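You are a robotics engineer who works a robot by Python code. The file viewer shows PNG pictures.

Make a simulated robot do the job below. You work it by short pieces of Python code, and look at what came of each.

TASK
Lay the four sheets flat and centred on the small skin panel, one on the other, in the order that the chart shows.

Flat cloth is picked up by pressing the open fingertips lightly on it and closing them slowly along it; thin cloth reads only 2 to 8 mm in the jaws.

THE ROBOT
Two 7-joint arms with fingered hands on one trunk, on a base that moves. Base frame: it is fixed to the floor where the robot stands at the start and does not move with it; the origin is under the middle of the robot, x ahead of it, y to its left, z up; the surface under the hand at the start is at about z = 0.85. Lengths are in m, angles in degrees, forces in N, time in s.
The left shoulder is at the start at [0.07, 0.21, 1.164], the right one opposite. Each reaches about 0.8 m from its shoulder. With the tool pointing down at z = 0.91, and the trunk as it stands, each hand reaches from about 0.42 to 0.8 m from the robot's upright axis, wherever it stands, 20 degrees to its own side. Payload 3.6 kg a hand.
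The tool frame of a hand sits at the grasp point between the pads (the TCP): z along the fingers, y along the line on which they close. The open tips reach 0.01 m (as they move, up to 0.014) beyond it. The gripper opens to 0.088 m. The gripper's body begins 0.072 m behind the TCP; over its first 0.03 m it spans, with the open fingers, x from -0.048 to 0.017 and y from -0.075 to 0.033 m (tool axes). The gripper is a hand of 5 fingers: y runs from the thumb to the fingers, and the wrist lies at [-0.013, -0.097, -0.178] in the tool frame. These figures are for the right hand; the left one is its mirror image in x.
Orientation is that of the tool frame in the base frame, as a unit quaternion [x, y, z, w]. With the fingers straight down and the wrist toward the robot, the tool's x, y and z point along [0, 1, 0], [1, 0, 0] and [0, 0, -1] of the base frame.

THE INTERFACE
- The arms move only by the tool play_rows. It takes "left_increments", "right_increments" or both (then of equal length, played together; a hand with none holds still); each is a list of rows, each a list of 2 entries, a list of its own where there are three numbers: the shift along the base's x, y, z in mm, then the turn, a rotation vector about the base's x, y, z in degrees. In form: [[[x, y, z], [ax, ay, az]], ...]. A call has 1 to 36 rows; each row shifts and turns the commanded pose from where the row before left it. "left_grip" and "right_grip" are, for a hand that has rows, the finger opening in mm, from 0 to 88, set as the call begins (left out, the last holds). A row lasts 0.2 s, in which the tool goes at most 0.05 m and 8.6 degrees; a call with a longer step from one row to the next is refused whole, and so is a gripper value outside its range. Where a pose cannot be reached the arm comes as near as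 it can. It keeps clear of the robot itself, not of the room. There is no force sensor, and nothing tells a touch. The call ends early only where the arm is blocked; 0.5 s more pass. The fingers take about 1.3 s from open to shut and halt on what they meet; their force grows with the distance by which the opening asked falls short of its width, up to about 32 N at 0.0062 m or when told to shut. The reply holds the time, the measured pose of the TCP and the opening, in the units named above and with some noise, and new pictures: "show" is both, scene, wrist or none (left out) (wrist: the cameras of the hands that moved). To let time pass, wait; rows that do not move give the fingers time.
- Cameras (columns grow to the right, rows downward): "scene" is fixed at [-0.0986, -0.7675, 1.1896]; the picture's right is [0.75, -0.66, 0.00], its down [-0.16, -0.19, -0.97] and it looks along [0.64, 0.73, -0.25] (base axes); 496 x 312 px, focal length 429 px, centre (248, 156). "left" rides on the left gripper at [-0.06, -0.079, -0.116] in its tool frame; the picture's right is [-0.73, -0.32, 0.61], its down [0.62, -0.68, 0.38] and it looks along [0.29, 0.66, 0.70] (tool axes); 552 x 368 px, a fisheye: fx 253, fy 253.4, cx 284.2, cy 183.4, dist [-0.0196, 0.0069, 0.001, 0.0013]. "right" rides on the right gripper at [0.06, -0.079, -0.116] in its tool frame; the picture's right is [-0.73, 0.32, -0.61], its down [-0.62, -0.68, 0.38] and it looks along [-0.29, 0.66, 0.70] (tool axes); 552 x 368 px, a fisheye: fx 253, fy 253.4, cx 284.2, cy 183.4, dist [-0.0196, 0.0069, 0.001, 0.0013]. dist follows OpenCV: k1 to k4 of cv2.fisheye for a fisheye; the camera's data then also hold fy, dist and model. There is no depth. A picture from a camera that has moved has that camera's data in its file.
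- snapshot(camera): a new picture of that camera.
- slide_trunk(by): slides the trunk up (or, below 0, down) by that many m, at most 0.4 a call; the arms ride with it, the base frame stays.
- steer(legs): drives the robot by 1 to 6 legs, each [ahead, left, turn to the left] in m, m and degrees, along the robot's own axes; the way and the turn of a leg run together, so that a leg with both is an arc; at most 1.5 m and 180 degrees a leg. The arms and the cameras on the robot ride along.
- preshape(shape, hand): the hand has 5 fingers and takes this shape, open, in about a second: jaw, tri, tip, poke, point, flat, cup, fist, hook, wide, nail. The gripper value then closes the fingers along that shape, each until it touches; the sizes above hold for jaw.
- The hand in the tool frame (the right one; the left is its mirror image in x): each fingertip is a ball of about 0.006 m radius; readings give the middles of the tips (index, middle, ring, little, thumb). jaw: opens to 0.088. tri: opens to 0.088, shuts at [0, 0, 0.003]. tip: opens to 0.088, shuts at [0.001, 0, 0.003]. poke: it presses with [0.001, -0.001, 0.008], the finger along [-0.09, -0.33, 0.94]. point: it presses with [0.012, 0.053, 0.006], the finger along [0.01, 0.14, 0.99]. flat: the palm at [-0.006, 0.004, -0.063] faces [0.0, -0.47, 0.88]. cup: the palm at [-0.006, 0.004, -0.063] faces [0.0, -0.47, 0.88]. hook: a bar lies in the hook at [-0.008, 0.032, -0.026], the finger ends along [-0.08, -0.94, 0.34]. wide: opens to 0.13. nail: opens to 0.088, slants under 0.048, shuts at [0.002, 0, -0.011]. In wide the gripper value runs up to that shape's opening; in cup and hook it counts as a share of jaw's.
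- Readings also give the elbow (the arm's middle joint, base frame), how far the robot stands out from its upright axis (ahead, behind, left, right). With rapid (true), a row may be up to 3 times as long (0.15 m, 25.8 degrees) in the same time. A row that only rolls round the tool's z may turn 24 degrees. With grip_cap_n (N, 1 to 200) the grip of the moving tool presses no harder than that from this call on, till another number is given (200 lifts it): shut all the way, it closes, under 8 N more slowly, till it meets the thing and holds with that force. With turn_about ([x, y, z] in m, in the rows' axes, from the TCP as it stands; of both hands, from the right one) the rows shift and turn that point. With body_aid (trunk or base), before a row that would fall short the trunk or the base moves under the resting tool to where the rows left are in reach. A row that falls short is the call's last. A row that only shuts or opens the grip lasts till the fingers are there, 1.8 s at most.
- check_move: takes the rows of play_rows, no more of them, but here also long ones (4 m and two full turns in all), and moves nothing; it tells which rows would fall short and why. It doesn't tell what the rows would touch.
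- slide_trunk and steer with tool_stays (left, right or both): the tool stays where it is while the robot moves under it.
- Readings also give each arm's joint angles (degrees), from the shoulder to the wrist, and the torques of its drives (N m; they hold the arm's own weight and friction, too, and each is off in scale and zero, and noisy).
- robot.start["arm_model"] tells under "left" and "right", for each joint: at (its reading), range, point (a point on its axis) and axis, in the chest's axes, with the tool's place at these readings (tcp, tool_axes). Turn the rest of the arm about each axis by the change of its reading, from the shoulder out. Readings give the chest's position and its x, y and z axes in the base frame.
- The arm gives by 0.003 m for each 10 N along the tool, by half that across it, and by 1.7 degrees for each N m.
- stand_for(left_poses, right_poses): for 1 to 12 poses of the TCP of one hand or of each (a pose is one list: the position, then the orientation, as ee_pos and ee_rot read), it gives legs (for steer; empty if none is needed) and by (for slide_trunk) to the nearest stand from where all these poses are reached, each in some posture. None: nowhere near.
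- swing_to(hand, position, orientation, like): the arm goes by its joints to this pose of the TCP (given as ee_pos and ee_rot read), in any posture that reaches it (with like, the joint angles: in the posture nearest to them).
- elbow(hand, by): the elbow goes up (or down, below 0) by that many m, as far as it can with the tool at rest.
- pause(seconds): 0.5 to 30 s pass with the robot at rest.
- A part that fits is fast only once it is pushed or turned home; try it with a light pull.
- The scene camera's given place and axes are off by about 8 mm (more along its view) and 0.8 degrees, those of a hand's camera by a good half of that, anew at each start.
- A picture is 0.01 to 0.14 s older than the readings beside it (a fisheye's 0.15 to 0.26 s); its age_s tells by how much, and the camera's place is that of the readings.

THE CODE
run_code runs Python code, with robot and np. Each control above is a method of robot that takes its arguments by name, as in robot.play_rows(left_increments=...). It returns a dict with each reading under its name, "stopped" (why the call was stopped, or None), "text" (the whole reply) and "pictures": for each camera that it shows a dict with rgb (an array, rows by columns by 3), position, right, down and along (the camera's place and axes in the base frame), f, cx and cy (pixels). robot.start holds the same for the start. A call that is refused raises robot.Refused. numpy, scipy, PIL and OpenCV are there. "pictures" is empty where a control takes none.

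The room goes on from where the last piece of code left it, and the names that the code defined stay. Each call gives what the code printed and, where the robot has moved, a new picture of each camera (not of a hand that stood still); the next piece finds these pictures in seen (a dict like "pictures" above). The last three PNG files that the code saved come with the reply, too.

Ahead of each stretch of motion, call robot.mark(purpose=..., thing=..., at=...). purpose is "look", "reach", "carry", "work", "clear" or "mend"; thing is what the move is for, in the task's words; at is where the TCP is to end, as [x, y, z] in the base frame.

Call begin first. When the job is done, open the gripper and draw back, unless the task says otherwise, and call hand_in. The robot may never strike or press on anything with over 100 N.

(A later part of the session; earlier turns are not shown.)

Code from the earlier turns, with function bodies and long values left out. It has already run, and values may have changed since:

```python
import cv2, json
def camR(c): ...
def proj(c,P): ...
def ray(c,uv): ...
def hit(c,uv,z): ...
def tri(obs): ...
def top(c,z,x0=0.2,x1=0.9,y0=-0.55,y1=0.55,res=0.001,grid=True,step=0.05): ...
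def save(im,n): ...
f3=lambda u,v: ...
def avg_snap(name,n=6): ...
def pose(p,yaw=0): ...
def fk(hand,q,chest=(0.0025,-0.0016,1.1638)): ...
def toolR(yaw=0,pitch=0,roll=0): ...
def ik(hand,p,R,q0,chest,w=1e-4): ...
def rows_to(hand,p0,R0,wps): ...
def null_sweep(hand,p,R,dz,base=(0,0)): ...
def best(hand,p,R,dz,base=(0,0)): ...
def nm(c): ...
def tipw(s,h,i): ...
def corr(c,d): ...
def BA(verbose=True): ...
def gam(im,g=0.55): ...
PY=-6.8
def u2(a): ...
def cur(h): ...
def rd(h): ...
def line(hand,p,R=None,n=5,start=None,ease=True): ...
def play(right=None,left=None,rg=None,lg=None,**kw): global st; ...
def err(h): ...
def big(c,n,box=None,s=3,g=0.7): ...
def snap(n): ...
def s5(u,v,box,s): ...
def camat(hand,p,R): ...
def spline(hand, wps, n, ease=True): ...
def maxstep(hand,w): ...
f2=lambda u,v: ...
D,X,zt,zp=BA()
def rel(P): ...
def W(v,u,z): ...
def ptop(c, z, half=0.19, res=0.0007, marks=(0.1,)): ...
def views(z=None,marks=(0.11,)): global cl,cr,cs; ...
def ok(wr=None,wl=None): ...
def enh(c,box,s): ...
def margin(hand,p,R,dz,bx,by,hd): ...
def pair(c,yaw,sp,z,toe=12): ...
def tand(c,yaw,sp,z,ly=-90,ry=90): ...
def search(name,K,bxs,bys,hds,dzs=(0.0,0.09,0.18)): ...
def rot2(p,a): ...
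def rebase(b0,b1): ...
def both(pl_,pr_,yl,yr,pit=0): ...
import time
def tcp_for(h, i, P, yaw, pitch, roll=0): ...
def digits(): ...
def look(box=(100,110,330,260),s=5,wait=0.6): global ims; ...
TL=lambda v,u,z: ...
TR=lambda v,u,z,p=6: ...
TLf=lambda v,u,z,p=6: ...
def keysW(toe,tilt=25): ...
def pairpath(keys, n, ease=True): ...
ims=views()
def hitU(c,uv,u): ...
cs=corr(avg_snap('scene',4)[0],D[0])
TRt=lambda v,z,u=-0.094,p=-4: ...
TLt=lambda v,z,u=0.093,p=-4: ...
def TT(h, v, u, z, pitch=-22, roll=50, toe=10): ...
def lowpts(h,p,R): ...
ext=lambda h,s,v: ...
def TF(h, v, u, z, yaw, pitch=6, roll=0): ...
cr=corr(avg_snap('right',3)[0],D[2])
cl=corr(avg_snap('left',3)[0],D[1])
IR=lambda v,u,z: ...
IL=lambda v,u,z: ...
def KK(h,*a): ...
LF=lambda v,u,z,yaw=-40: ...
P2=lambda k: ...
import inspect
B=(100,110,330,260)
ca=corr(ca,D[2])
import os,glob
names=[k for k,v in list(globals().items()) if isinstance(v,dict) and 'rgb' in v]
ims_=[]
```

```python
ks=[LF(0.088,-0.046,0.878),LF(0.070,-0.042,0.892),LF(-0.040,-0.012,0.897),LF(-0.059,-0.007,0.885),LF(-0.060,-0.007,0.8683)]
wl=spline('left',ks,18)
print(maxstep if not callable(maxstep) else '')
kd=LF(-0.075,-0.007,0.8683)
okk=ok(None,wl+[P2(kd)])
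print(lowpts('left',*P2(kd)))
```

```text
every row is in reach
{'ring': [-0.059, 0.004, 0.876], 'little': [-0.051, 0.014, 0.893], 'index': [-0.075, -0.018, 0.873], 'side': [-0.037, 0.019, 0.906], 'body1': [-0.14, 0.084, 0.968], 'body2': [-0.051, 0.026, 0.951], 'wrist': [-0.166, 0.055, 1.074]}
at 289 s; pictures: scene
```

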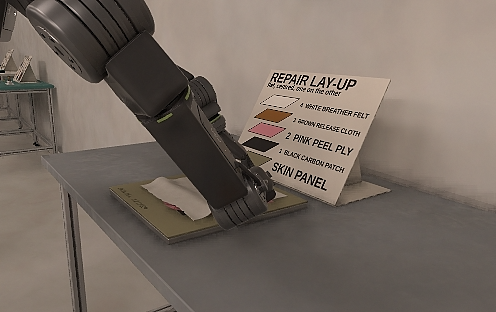

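```python
robot.mark(purpose='work',thing='the four sheets, centre and smooth them on the skin panel',at=[float(x) for x in kd[0]])
play(left=wl)
digits()
```

```text
right [[0.0308, -0.144, 0.9289], [0.0352, -0.1522, 0.9176], [-0.0586, -0.1615, 0.8876]] err [2.9 7.3 0.1] tau [9.58, 4.81, 3.58, 0.27]
left [[-0.0594, -0.0083, 0.8708], [-0.0511, 0.003, 0.8707], [-0.14, 0.0484, 0.8867]] err [ 1.1 10.1  2.9] tau [11.84, -1.5, 2.28, 4.76]
at 294 s; pictures: scene, left
```

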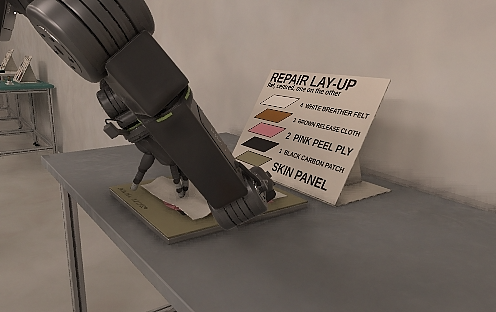

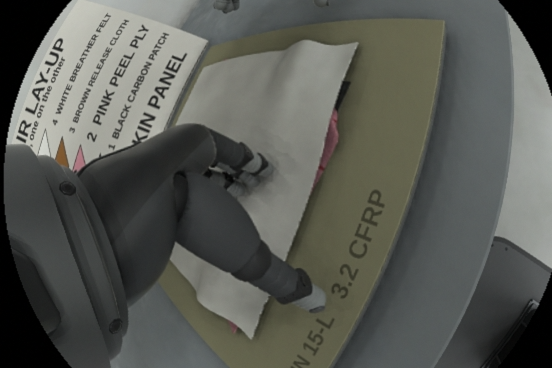

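```python
before=views()
cs0,cr0,cl0=cs,cr,cl
wl=spline('left',[kd],7)
play(left=wl)
look(); digits()
save(np.vstack([np.hstack(before),np.hstack(ims)]),'c.png')
```

```text
right [[0.0309, -0.1441, 0.9289], [0.0353, -0.1523, 0.9176], [-0.0585, -0.1614, 0.8873]] err [ 3.   7.3 -0. ] tau [9.83, 5.38, 3.37, 0.93]
left [[-0.0728, -0.007, 0.87], [-0.0653, 0.0046, 0.8689], [-0.1535, 0.0495, 0.8859]] err [ 2.8 11.1  2.1] tau [9.47, -2.86, 1.63, 4.8]
at 298 s; pictures: scene, left, a.png, b.png, c.png
```

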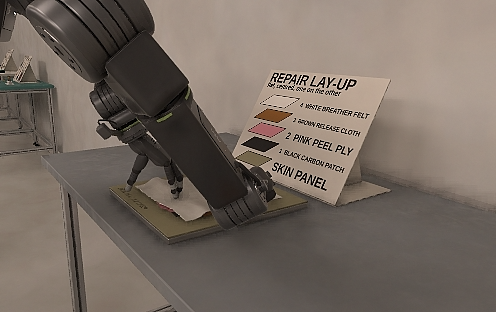

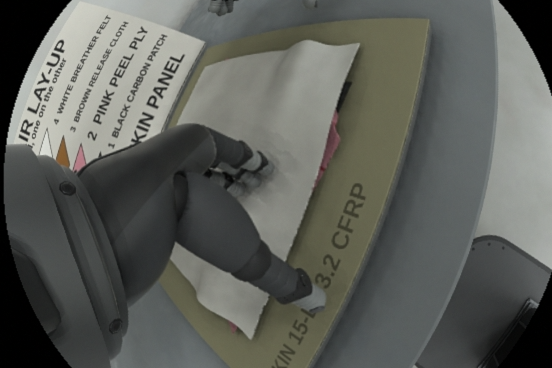

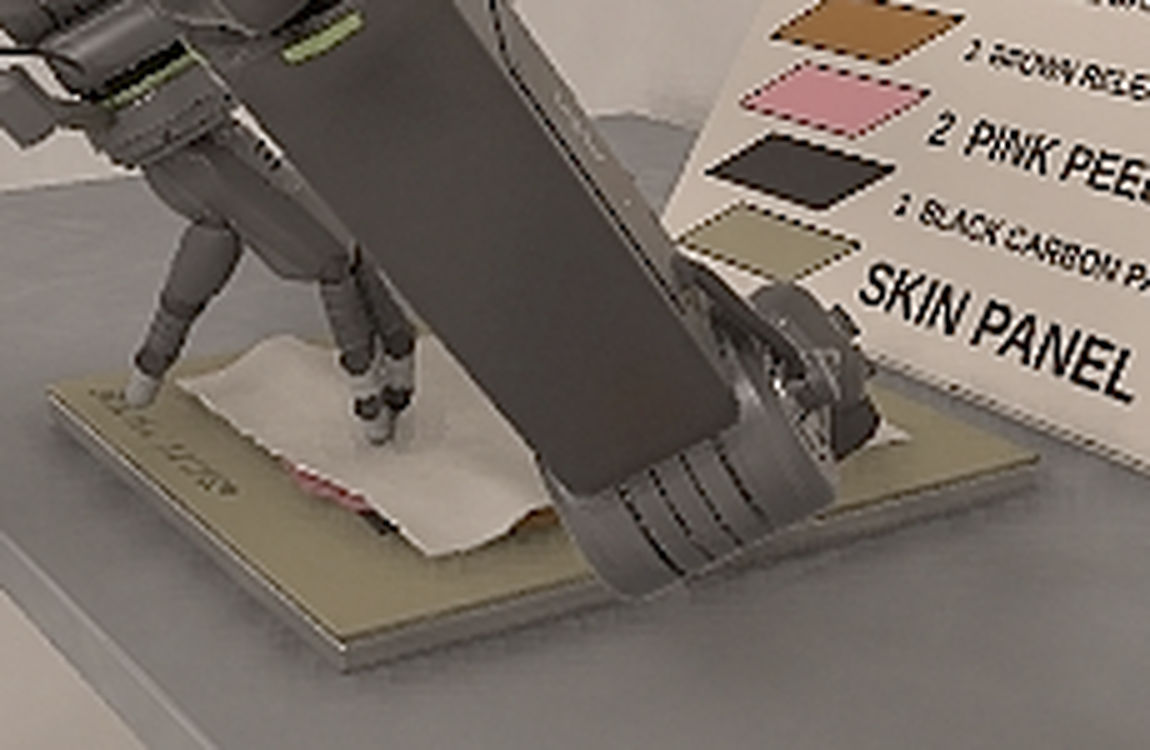

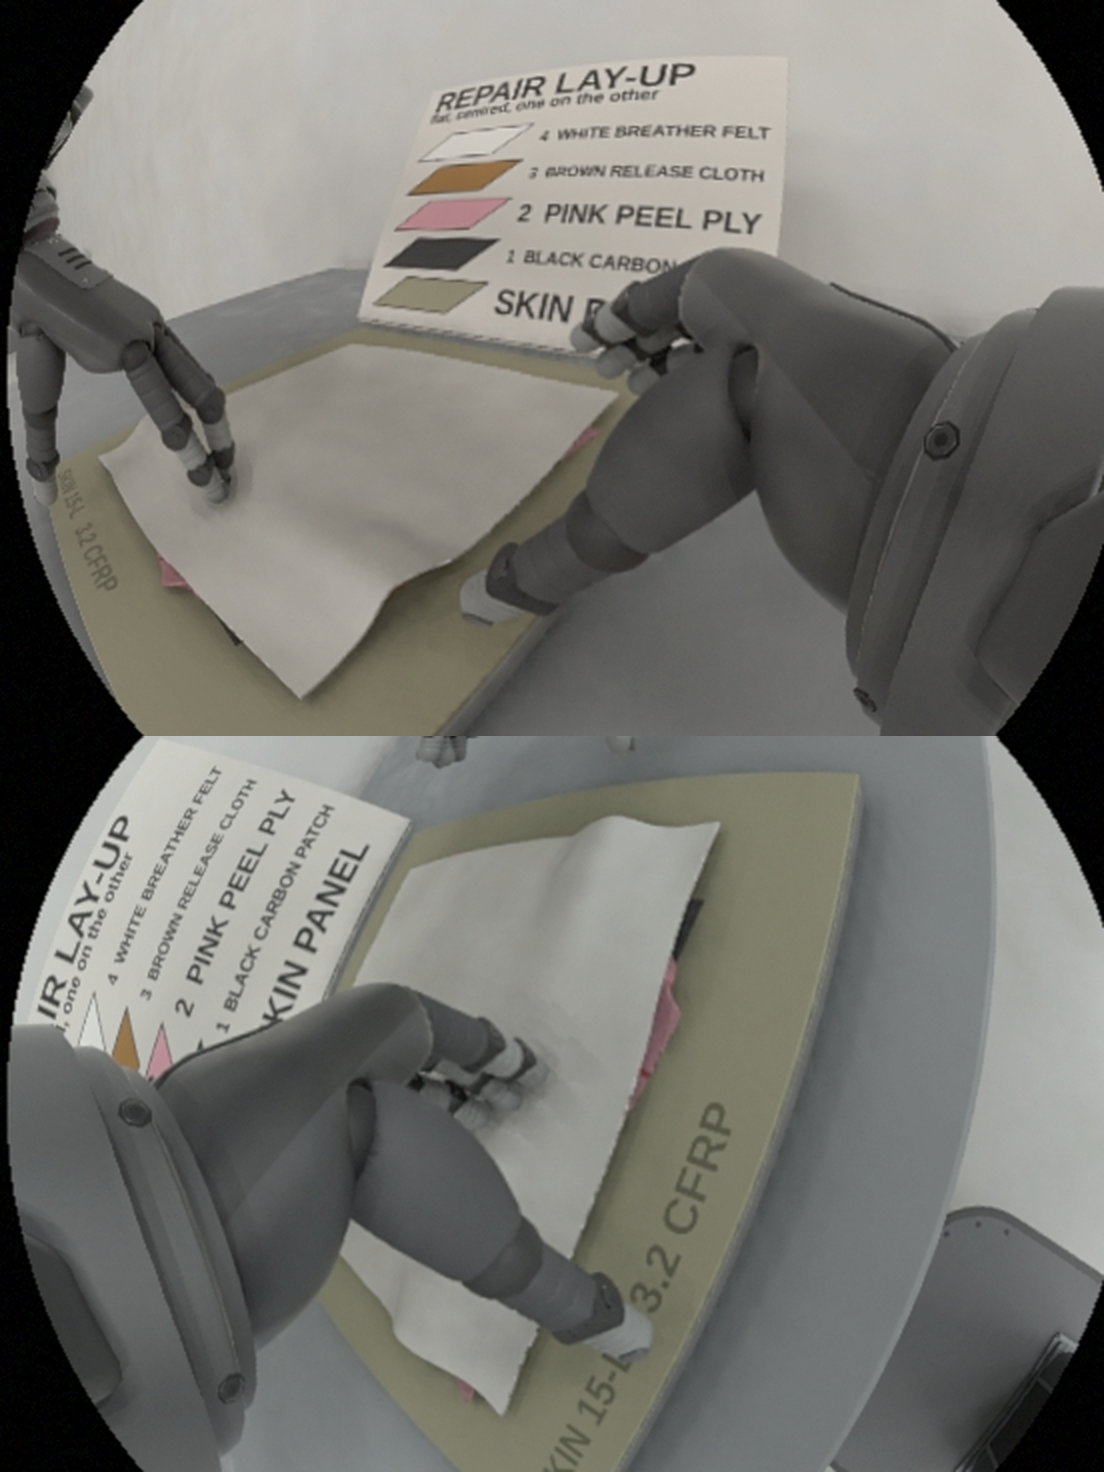

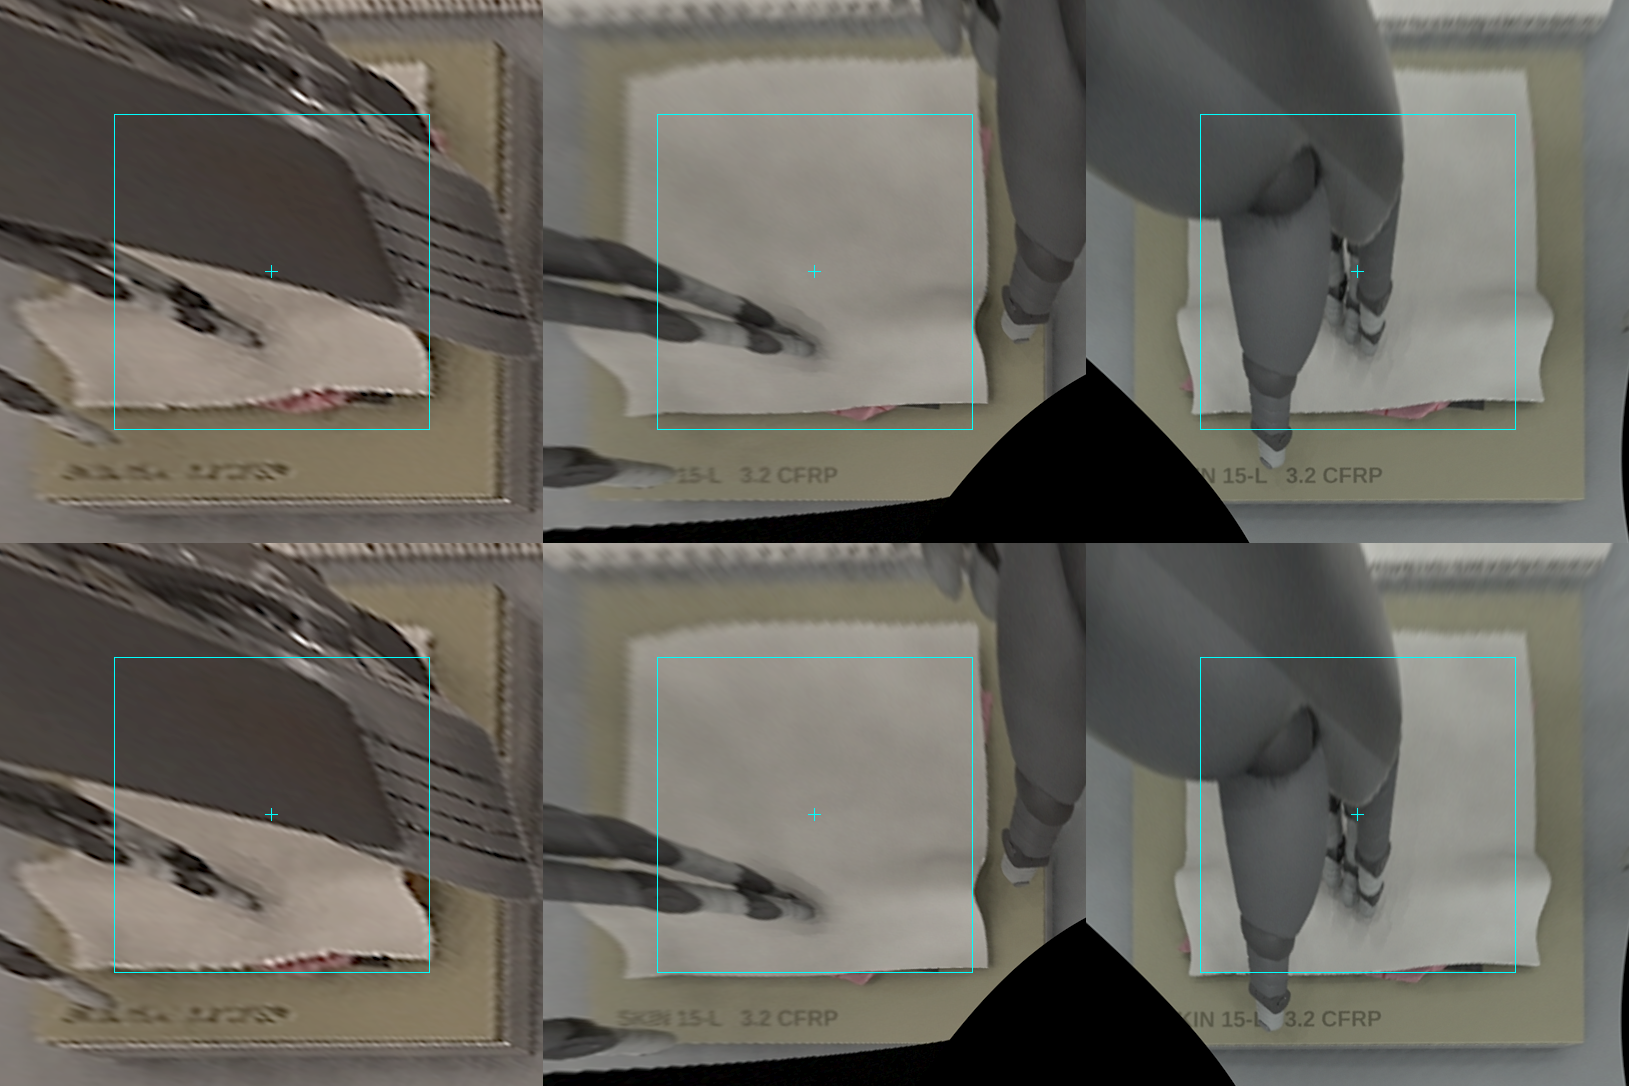

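```python
wl=spline('left',[LF(-0.0735,-0.007,0.876),LF(-0.070,0.000,0.890)],5)
robot.mark(purpose='work',thing='white breather felt, smooth its ridge',at=[float(x) for x in wl[-1][0]])
play(left=wl)
look(wait=1.2); digits()
```

```text
right [[0.0313, -0.1428, 0.9286], [0.0356, -0.151, 0.9173], [-0.0581, -0.1601, 0.887]] err [ 3.5  8.5 -0.3] tau [10.43, 5.59, 3.7, 0.91]
left [[-0.0681, 0.0004, 0.8906], [-0.06, 0.0119, 0.8892], [-0.1493, 0.0568, 0.9075]] err [ 2.  11.5  1.7] tau [12.98, -1.9, 2.49, 5.05]
at 301 s; pictures: scene, left, a.png, b.png, c.png
```

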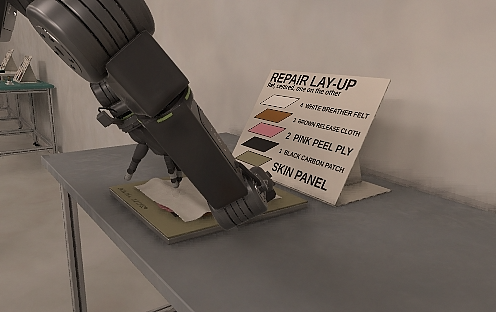

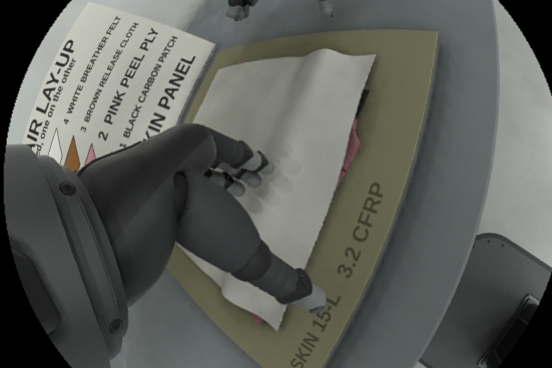

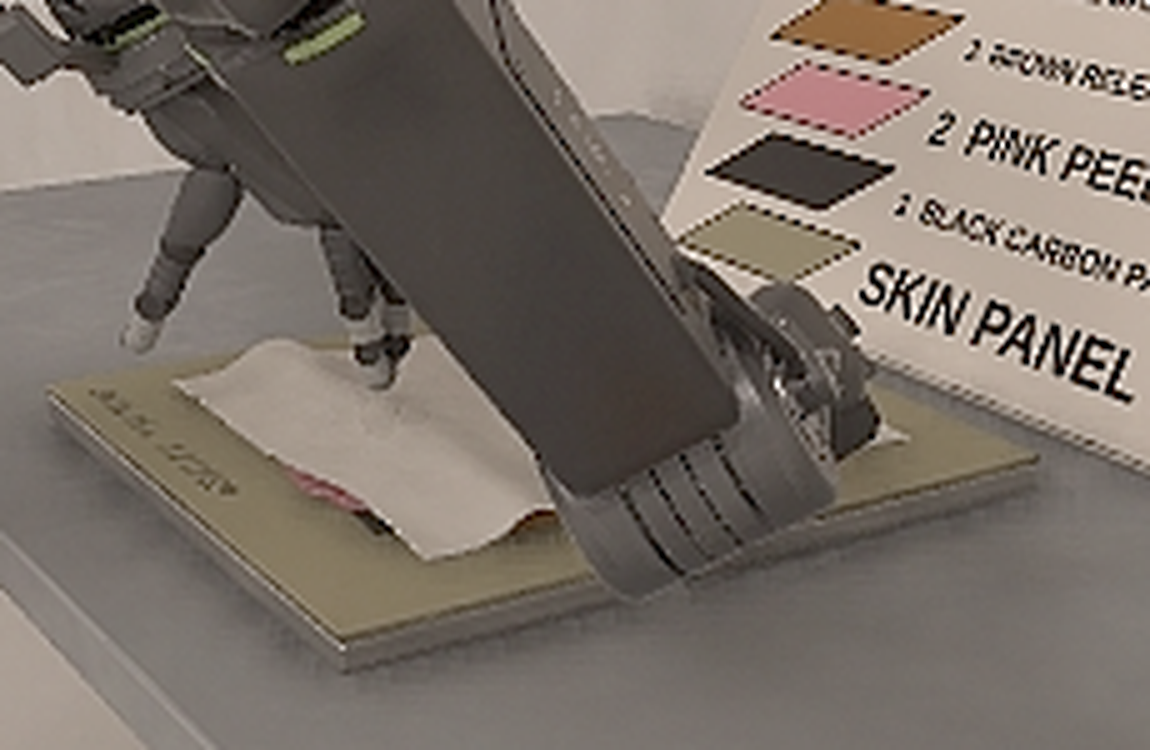

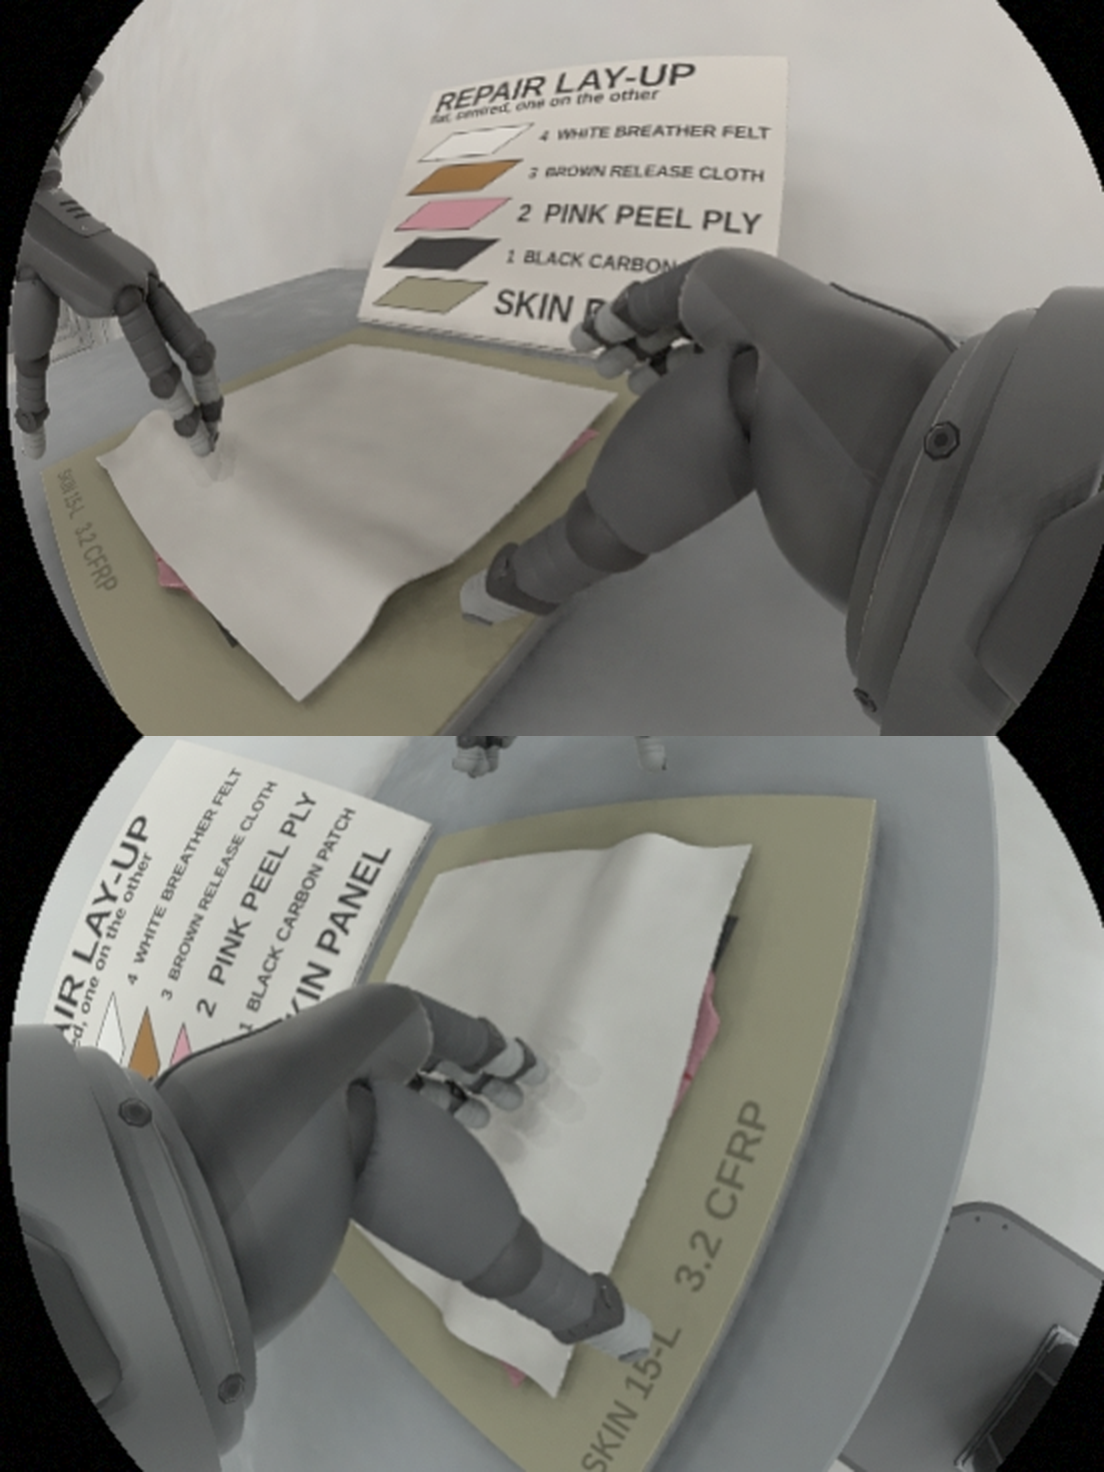

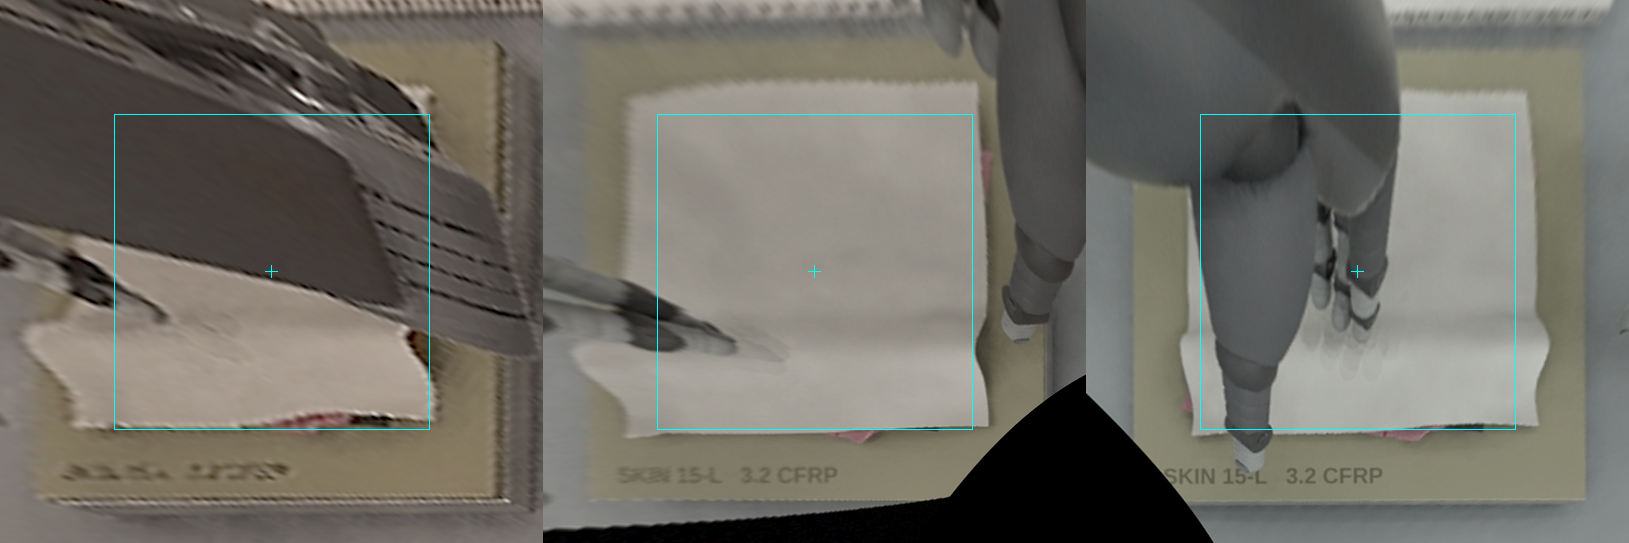

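```python
for name,obs in {'ridgeR':[(cr,np.array([194,297.5])),(cl,np.array([324.5,48.]))],
                 'ridgeL':[(cs,s5(280,339,B,5)),(cl,np.array([222,295.]))],
                 'NL':[(cs,s5(173,384,B,5)),(cl,np.array([278,330.5]))],
                 'NR':[(cs,s5(424,559,B,5)),(cl,np.array([375.5,54.]))],
                 'FR':[(cs,s5(910,440,B,5)),(cl,np.array([218,69.]))]}.items():
    P,e=tri(obs); print(name,rel(P).round(4),e)
eR=np.array([0.0038,0.0085,0.0002]); eL=np.array([0.002,0.011,0.0015])
YL=PY-90
LS=lambda v,z:TF('left',v-0.005,-0.010,z,YL,-1,0)
RS=lambda v,z:TT('right',v,-0.092,z+0.006,-22,50,8)
kl=[TF('left',-0.060,-0.004,0.895,-70,4,1),LS(-0.052,0.892)]
kr=[TT('right',-0.056,-0.135,0.900,-22,50,8),RS(-0.052,0.892)]
wl=spline('left',kl,11); wr=spline('right',kr,11)
ok(wr+[P2(RS(-0.06,0.872)),P2(RS(-0.082,0.872))],wl+[P2(LS(-0.06,0.872)),P2(LS(-0.082,0.872))])
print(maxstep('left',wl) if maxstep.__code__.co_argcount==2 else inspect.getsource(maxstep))
print(lowpts('right',*P2(RS(-0.082,0.872))))
```

```text
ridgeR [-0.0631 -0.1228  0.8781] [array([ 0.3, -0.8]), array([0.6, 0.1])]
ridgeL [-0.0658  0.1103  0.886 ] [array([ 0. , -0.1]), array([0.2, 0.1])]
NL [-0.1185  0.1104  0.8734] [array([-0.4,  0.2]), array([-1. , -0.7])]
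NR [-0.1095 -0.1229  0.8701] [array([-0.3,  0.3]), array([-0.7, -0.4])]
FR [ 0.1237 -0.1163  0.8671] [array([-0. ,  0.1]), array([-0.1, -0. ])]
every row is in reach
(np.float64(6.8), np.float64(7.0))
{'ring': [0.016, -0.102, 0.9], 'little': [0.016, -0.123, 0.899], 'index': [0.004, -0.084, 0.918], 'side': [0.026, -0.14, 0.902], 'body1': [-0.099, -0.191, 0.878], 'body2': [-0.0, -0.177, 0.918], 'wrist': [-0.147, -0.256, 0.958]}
at 303 s; pictures: scene
```

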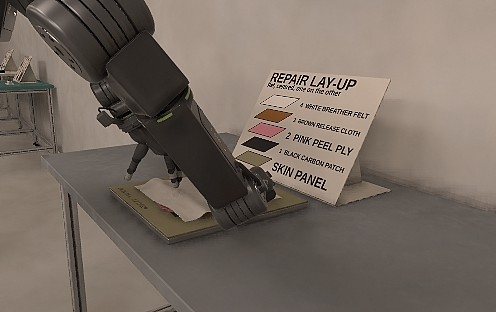

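```python
kl=[TF('left',-0.064,-0.004,0.897,-70,4,1),LS(-0.057,0.893)]
kr=[TT('right',-0.057,-0.135,0.900,-22,50,8),RS(-0.057,0.890)]
wl=spline('left',kl,11); wr=spline('right',kr,11)
robot.mark(purpose='work',thing='white breather felt, smooth its ridge',at=[float(x) for x in LS(-0.085,0.872)[0]])
play(right=wr,left=wl)
look(); digits()
```

```text
right [[0.0323, -0.075, 0.9313], [0.0366, -0.0832, 0.92], [-0.0572, -0.0924, 0.8902]] err [3.2 8.2 1. ] tau [9.42, 4.39, 3.83, 1.39]
left [[-0.0632, -0.0126, 0.8947], [-0.0481, -0.0138, 0.892], [-0.0586, 0.0872, 0.8927]] err [1.4 9.8 1.5] tau [16.1, -0.66, 3.03, 2.4]
at 307 s; pictures: scene, right, left, a.png, b.png, c.png
```

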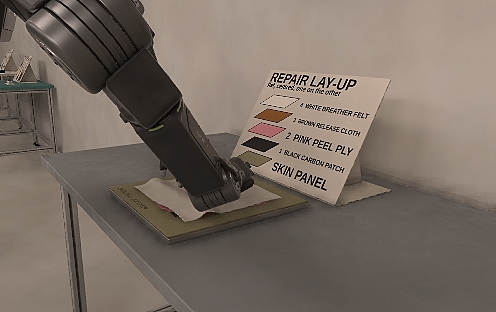

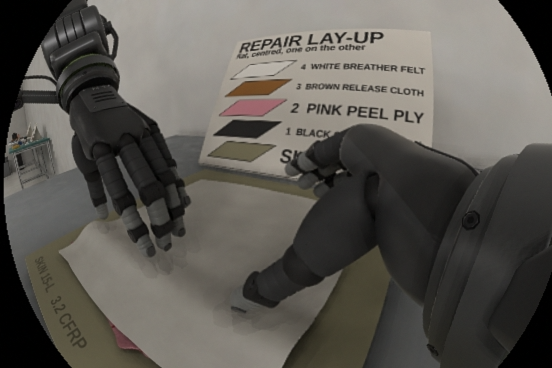

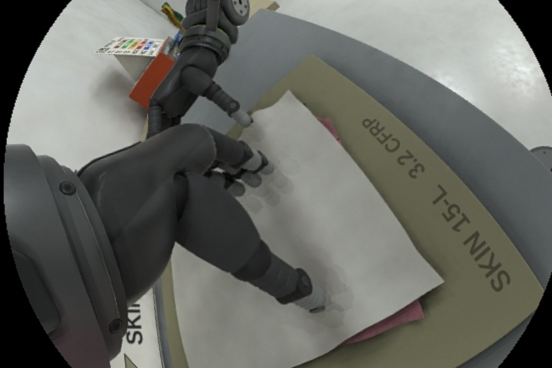

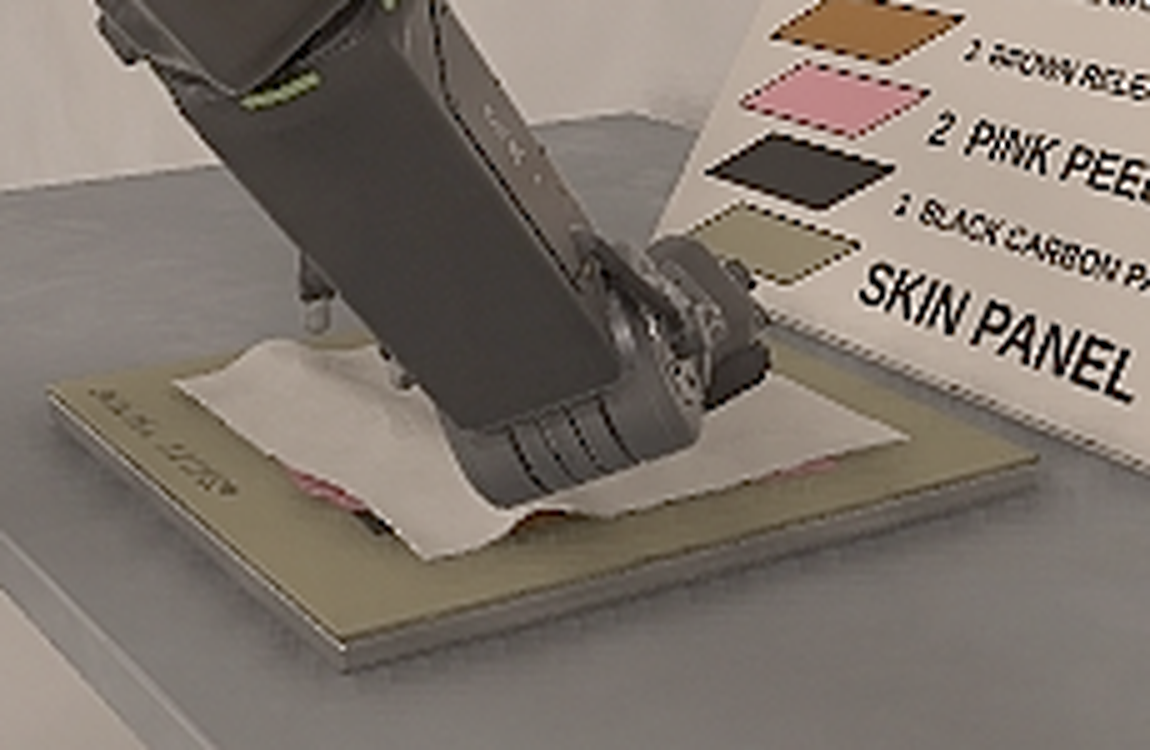

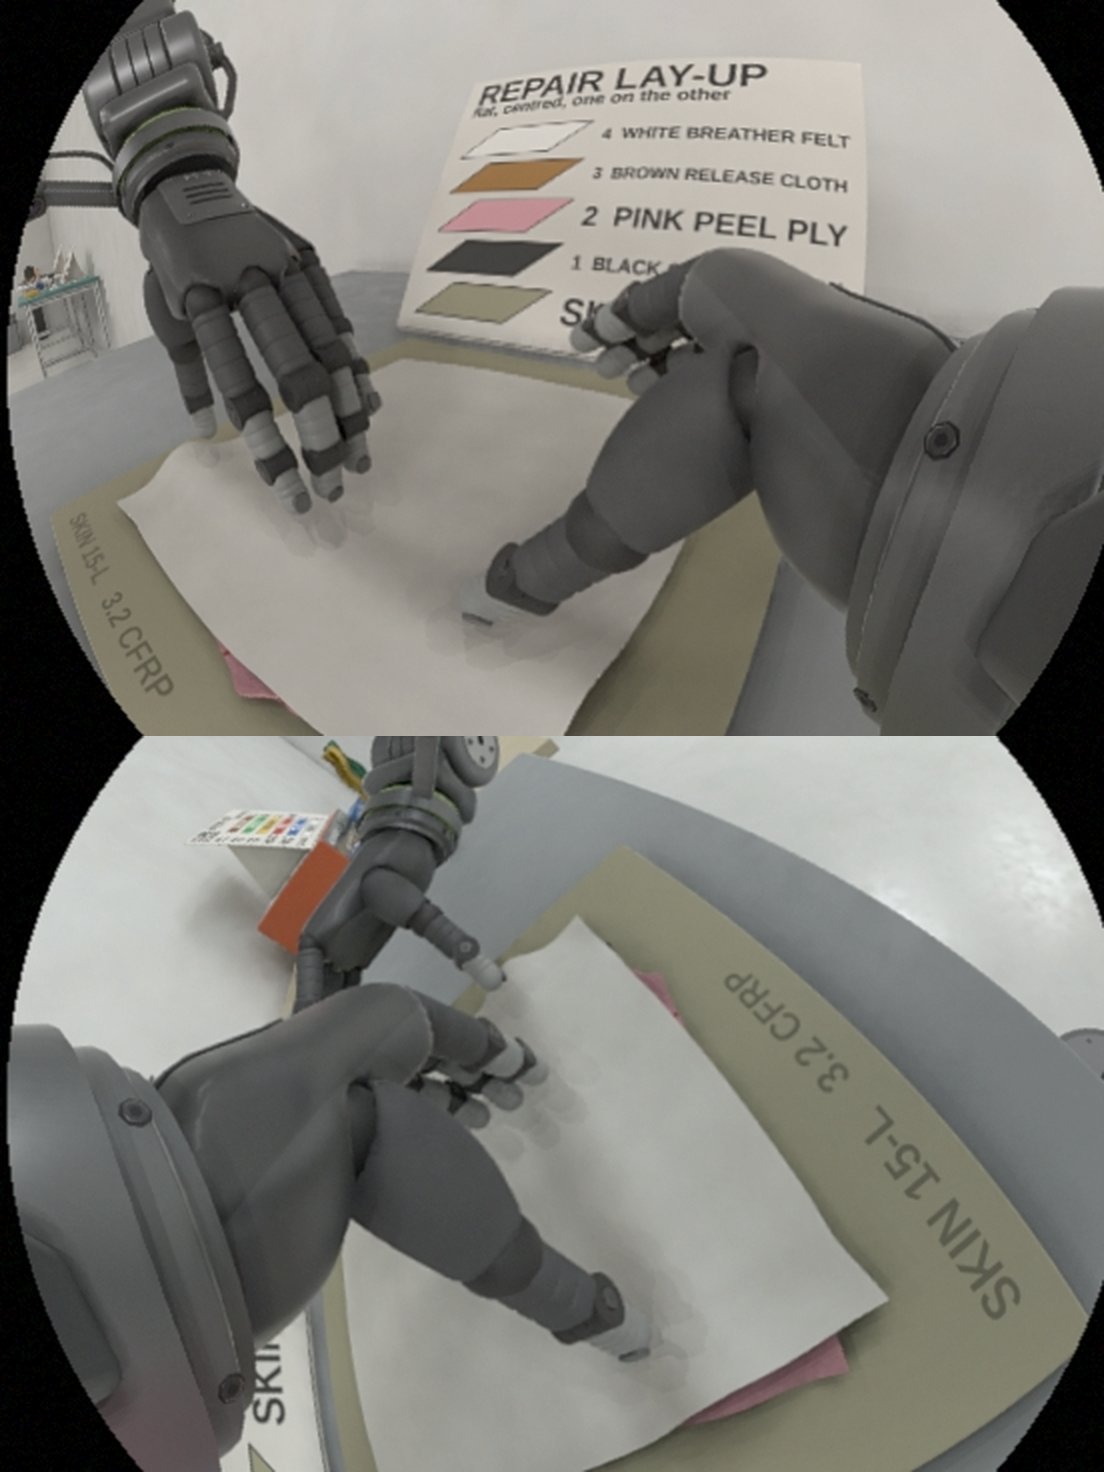

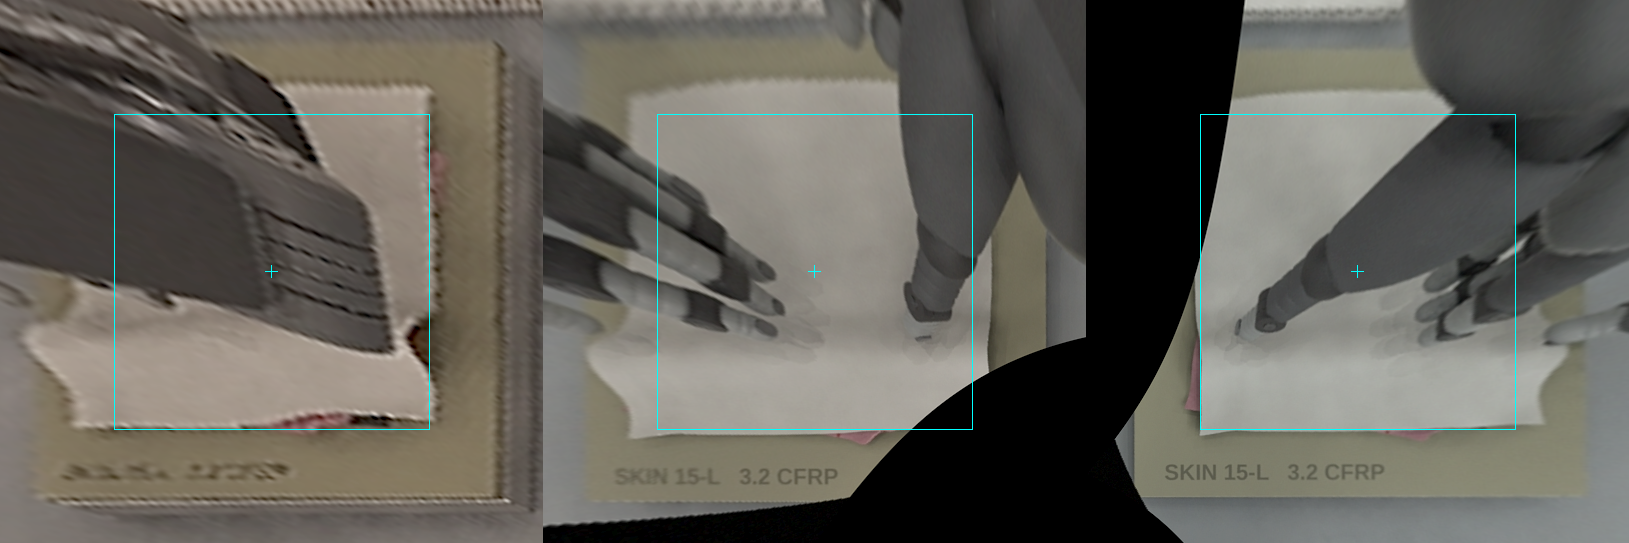

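```python
wl=spline('left',[LS(-0.057,0.884),LS(-0.064,0.8755),LS(-0.072,0.8730)],10)
wr=spline('right',[RS(-0.057,0.881),RS(-0.063,0.8742),RS(-0.071,0.8715)],10)
if ok(wr,wl):
    play(right=wr,left=wl)
    look(wait=1.0); digits()
```

```text
every row is in reach
right [[0.0188, -0.0739, 0.9115], [0.0231, -0.0821, 0.9003], [-0.0707, -0.0913, 0.8703]] err [ 3.8  9.2 -0.3] tau [8.86, 4.62, 3.56, 1.4]
left [[-0.0779, -0.0112, 0.8746], [-0.0628, -0.0124, 0.8719], [-0.0738, 0.0886, 0.8728]] err [ 1.5 11.1  1.5] tau [14.59, 0.34, 2.96, 3.36]
at 312 s; pictures: scene, right, left, a.png, b.png, c.png
```

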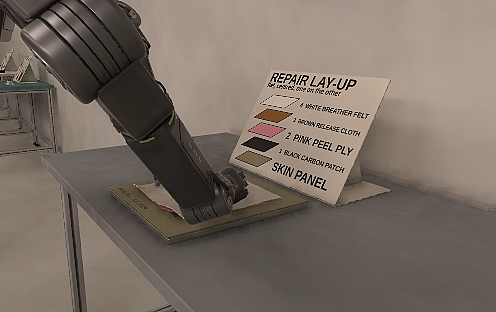

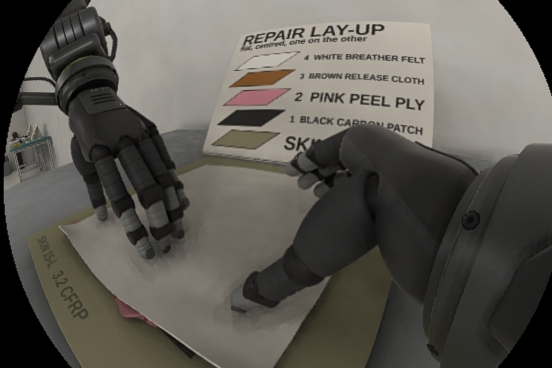

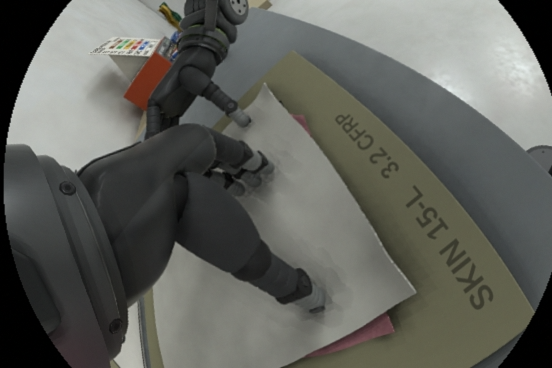

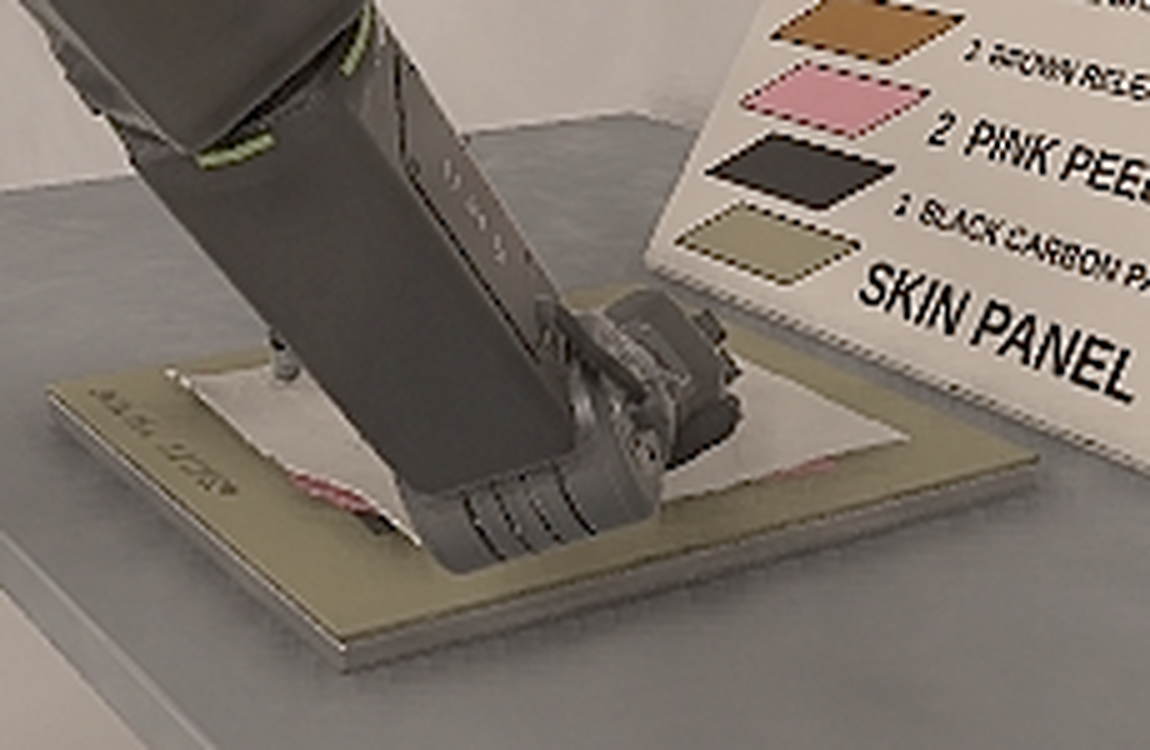

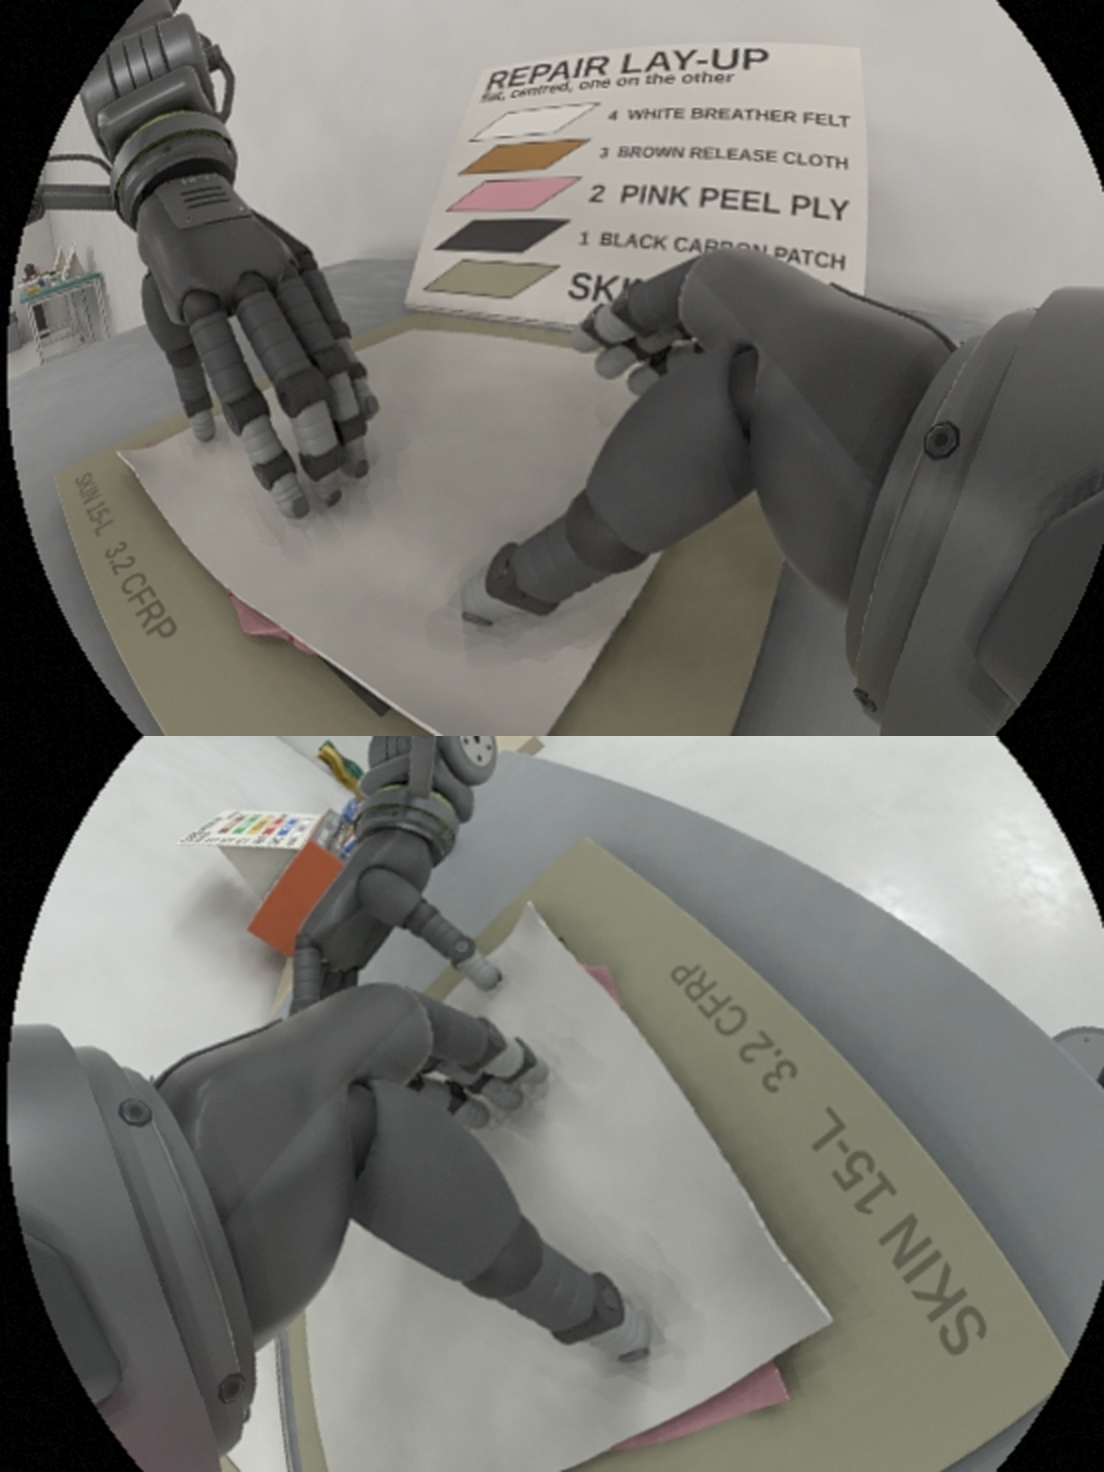

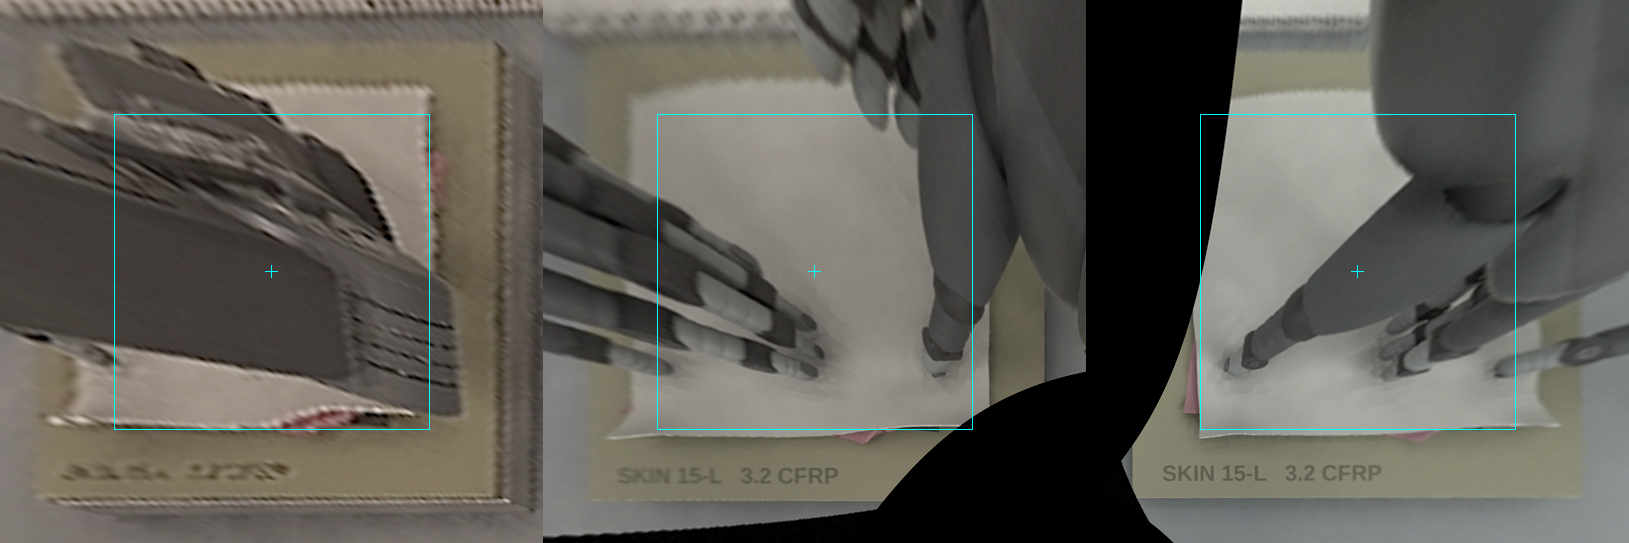

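```python
wl=spline('left',[LS(-0.072,0.8685)],3); wr=spline('right',[RS(-0.071,0.8675)],3)
play(right=wr+[wr[-1]]*8,left=wl+[wl[-1]]*8)
digits()
wl=spline('left',[LS(-0.072,0.880),LS(-0.074,0.896)],7); wr=spline('right',[RS(-0.071,0.878),RS(-0.073,0.894)],7)
play(right=wr,left=wl)
look(wait=1.5); digits()
```

```text
right [[0.0196, -0.0758, 0.909], [0.0239, -0.084, 0.8977], [-0.0702, -0.0925, 0.8697]] err [4.4 7.2 1.2] tau [8.56, 5.45, 2.23, 1.24]
left [[-0.0783, -0.0111, 0.8712], [-0.0644, -0.011, 0.8696], [-0.073, 0.0892, 0.8695]] err [ 1.3 11.3  2.8] tau [12.13, 0.17, 1.92, 2.78]
right [[0.0169, -0.0738, 0.9357], [0.0212, -0.0821, 0.9245], [-0.0731, -0.0913, 0.8948]] err [3.8 9.3 1.4] tau [8.72, 4.5, 3.7, 1.41]
left [[-0.0799, -0.0108, 0.8981], [-0.066, -0.0107, 0.8965], [-0.075, 0.0888, 0.8955]] err [ 1.6 11.6  2. ] tau [16.16, -0.86, 2.93, 2.77]
at 320 s; pictures: scene, right, left, a.png, b.png, c.png
```

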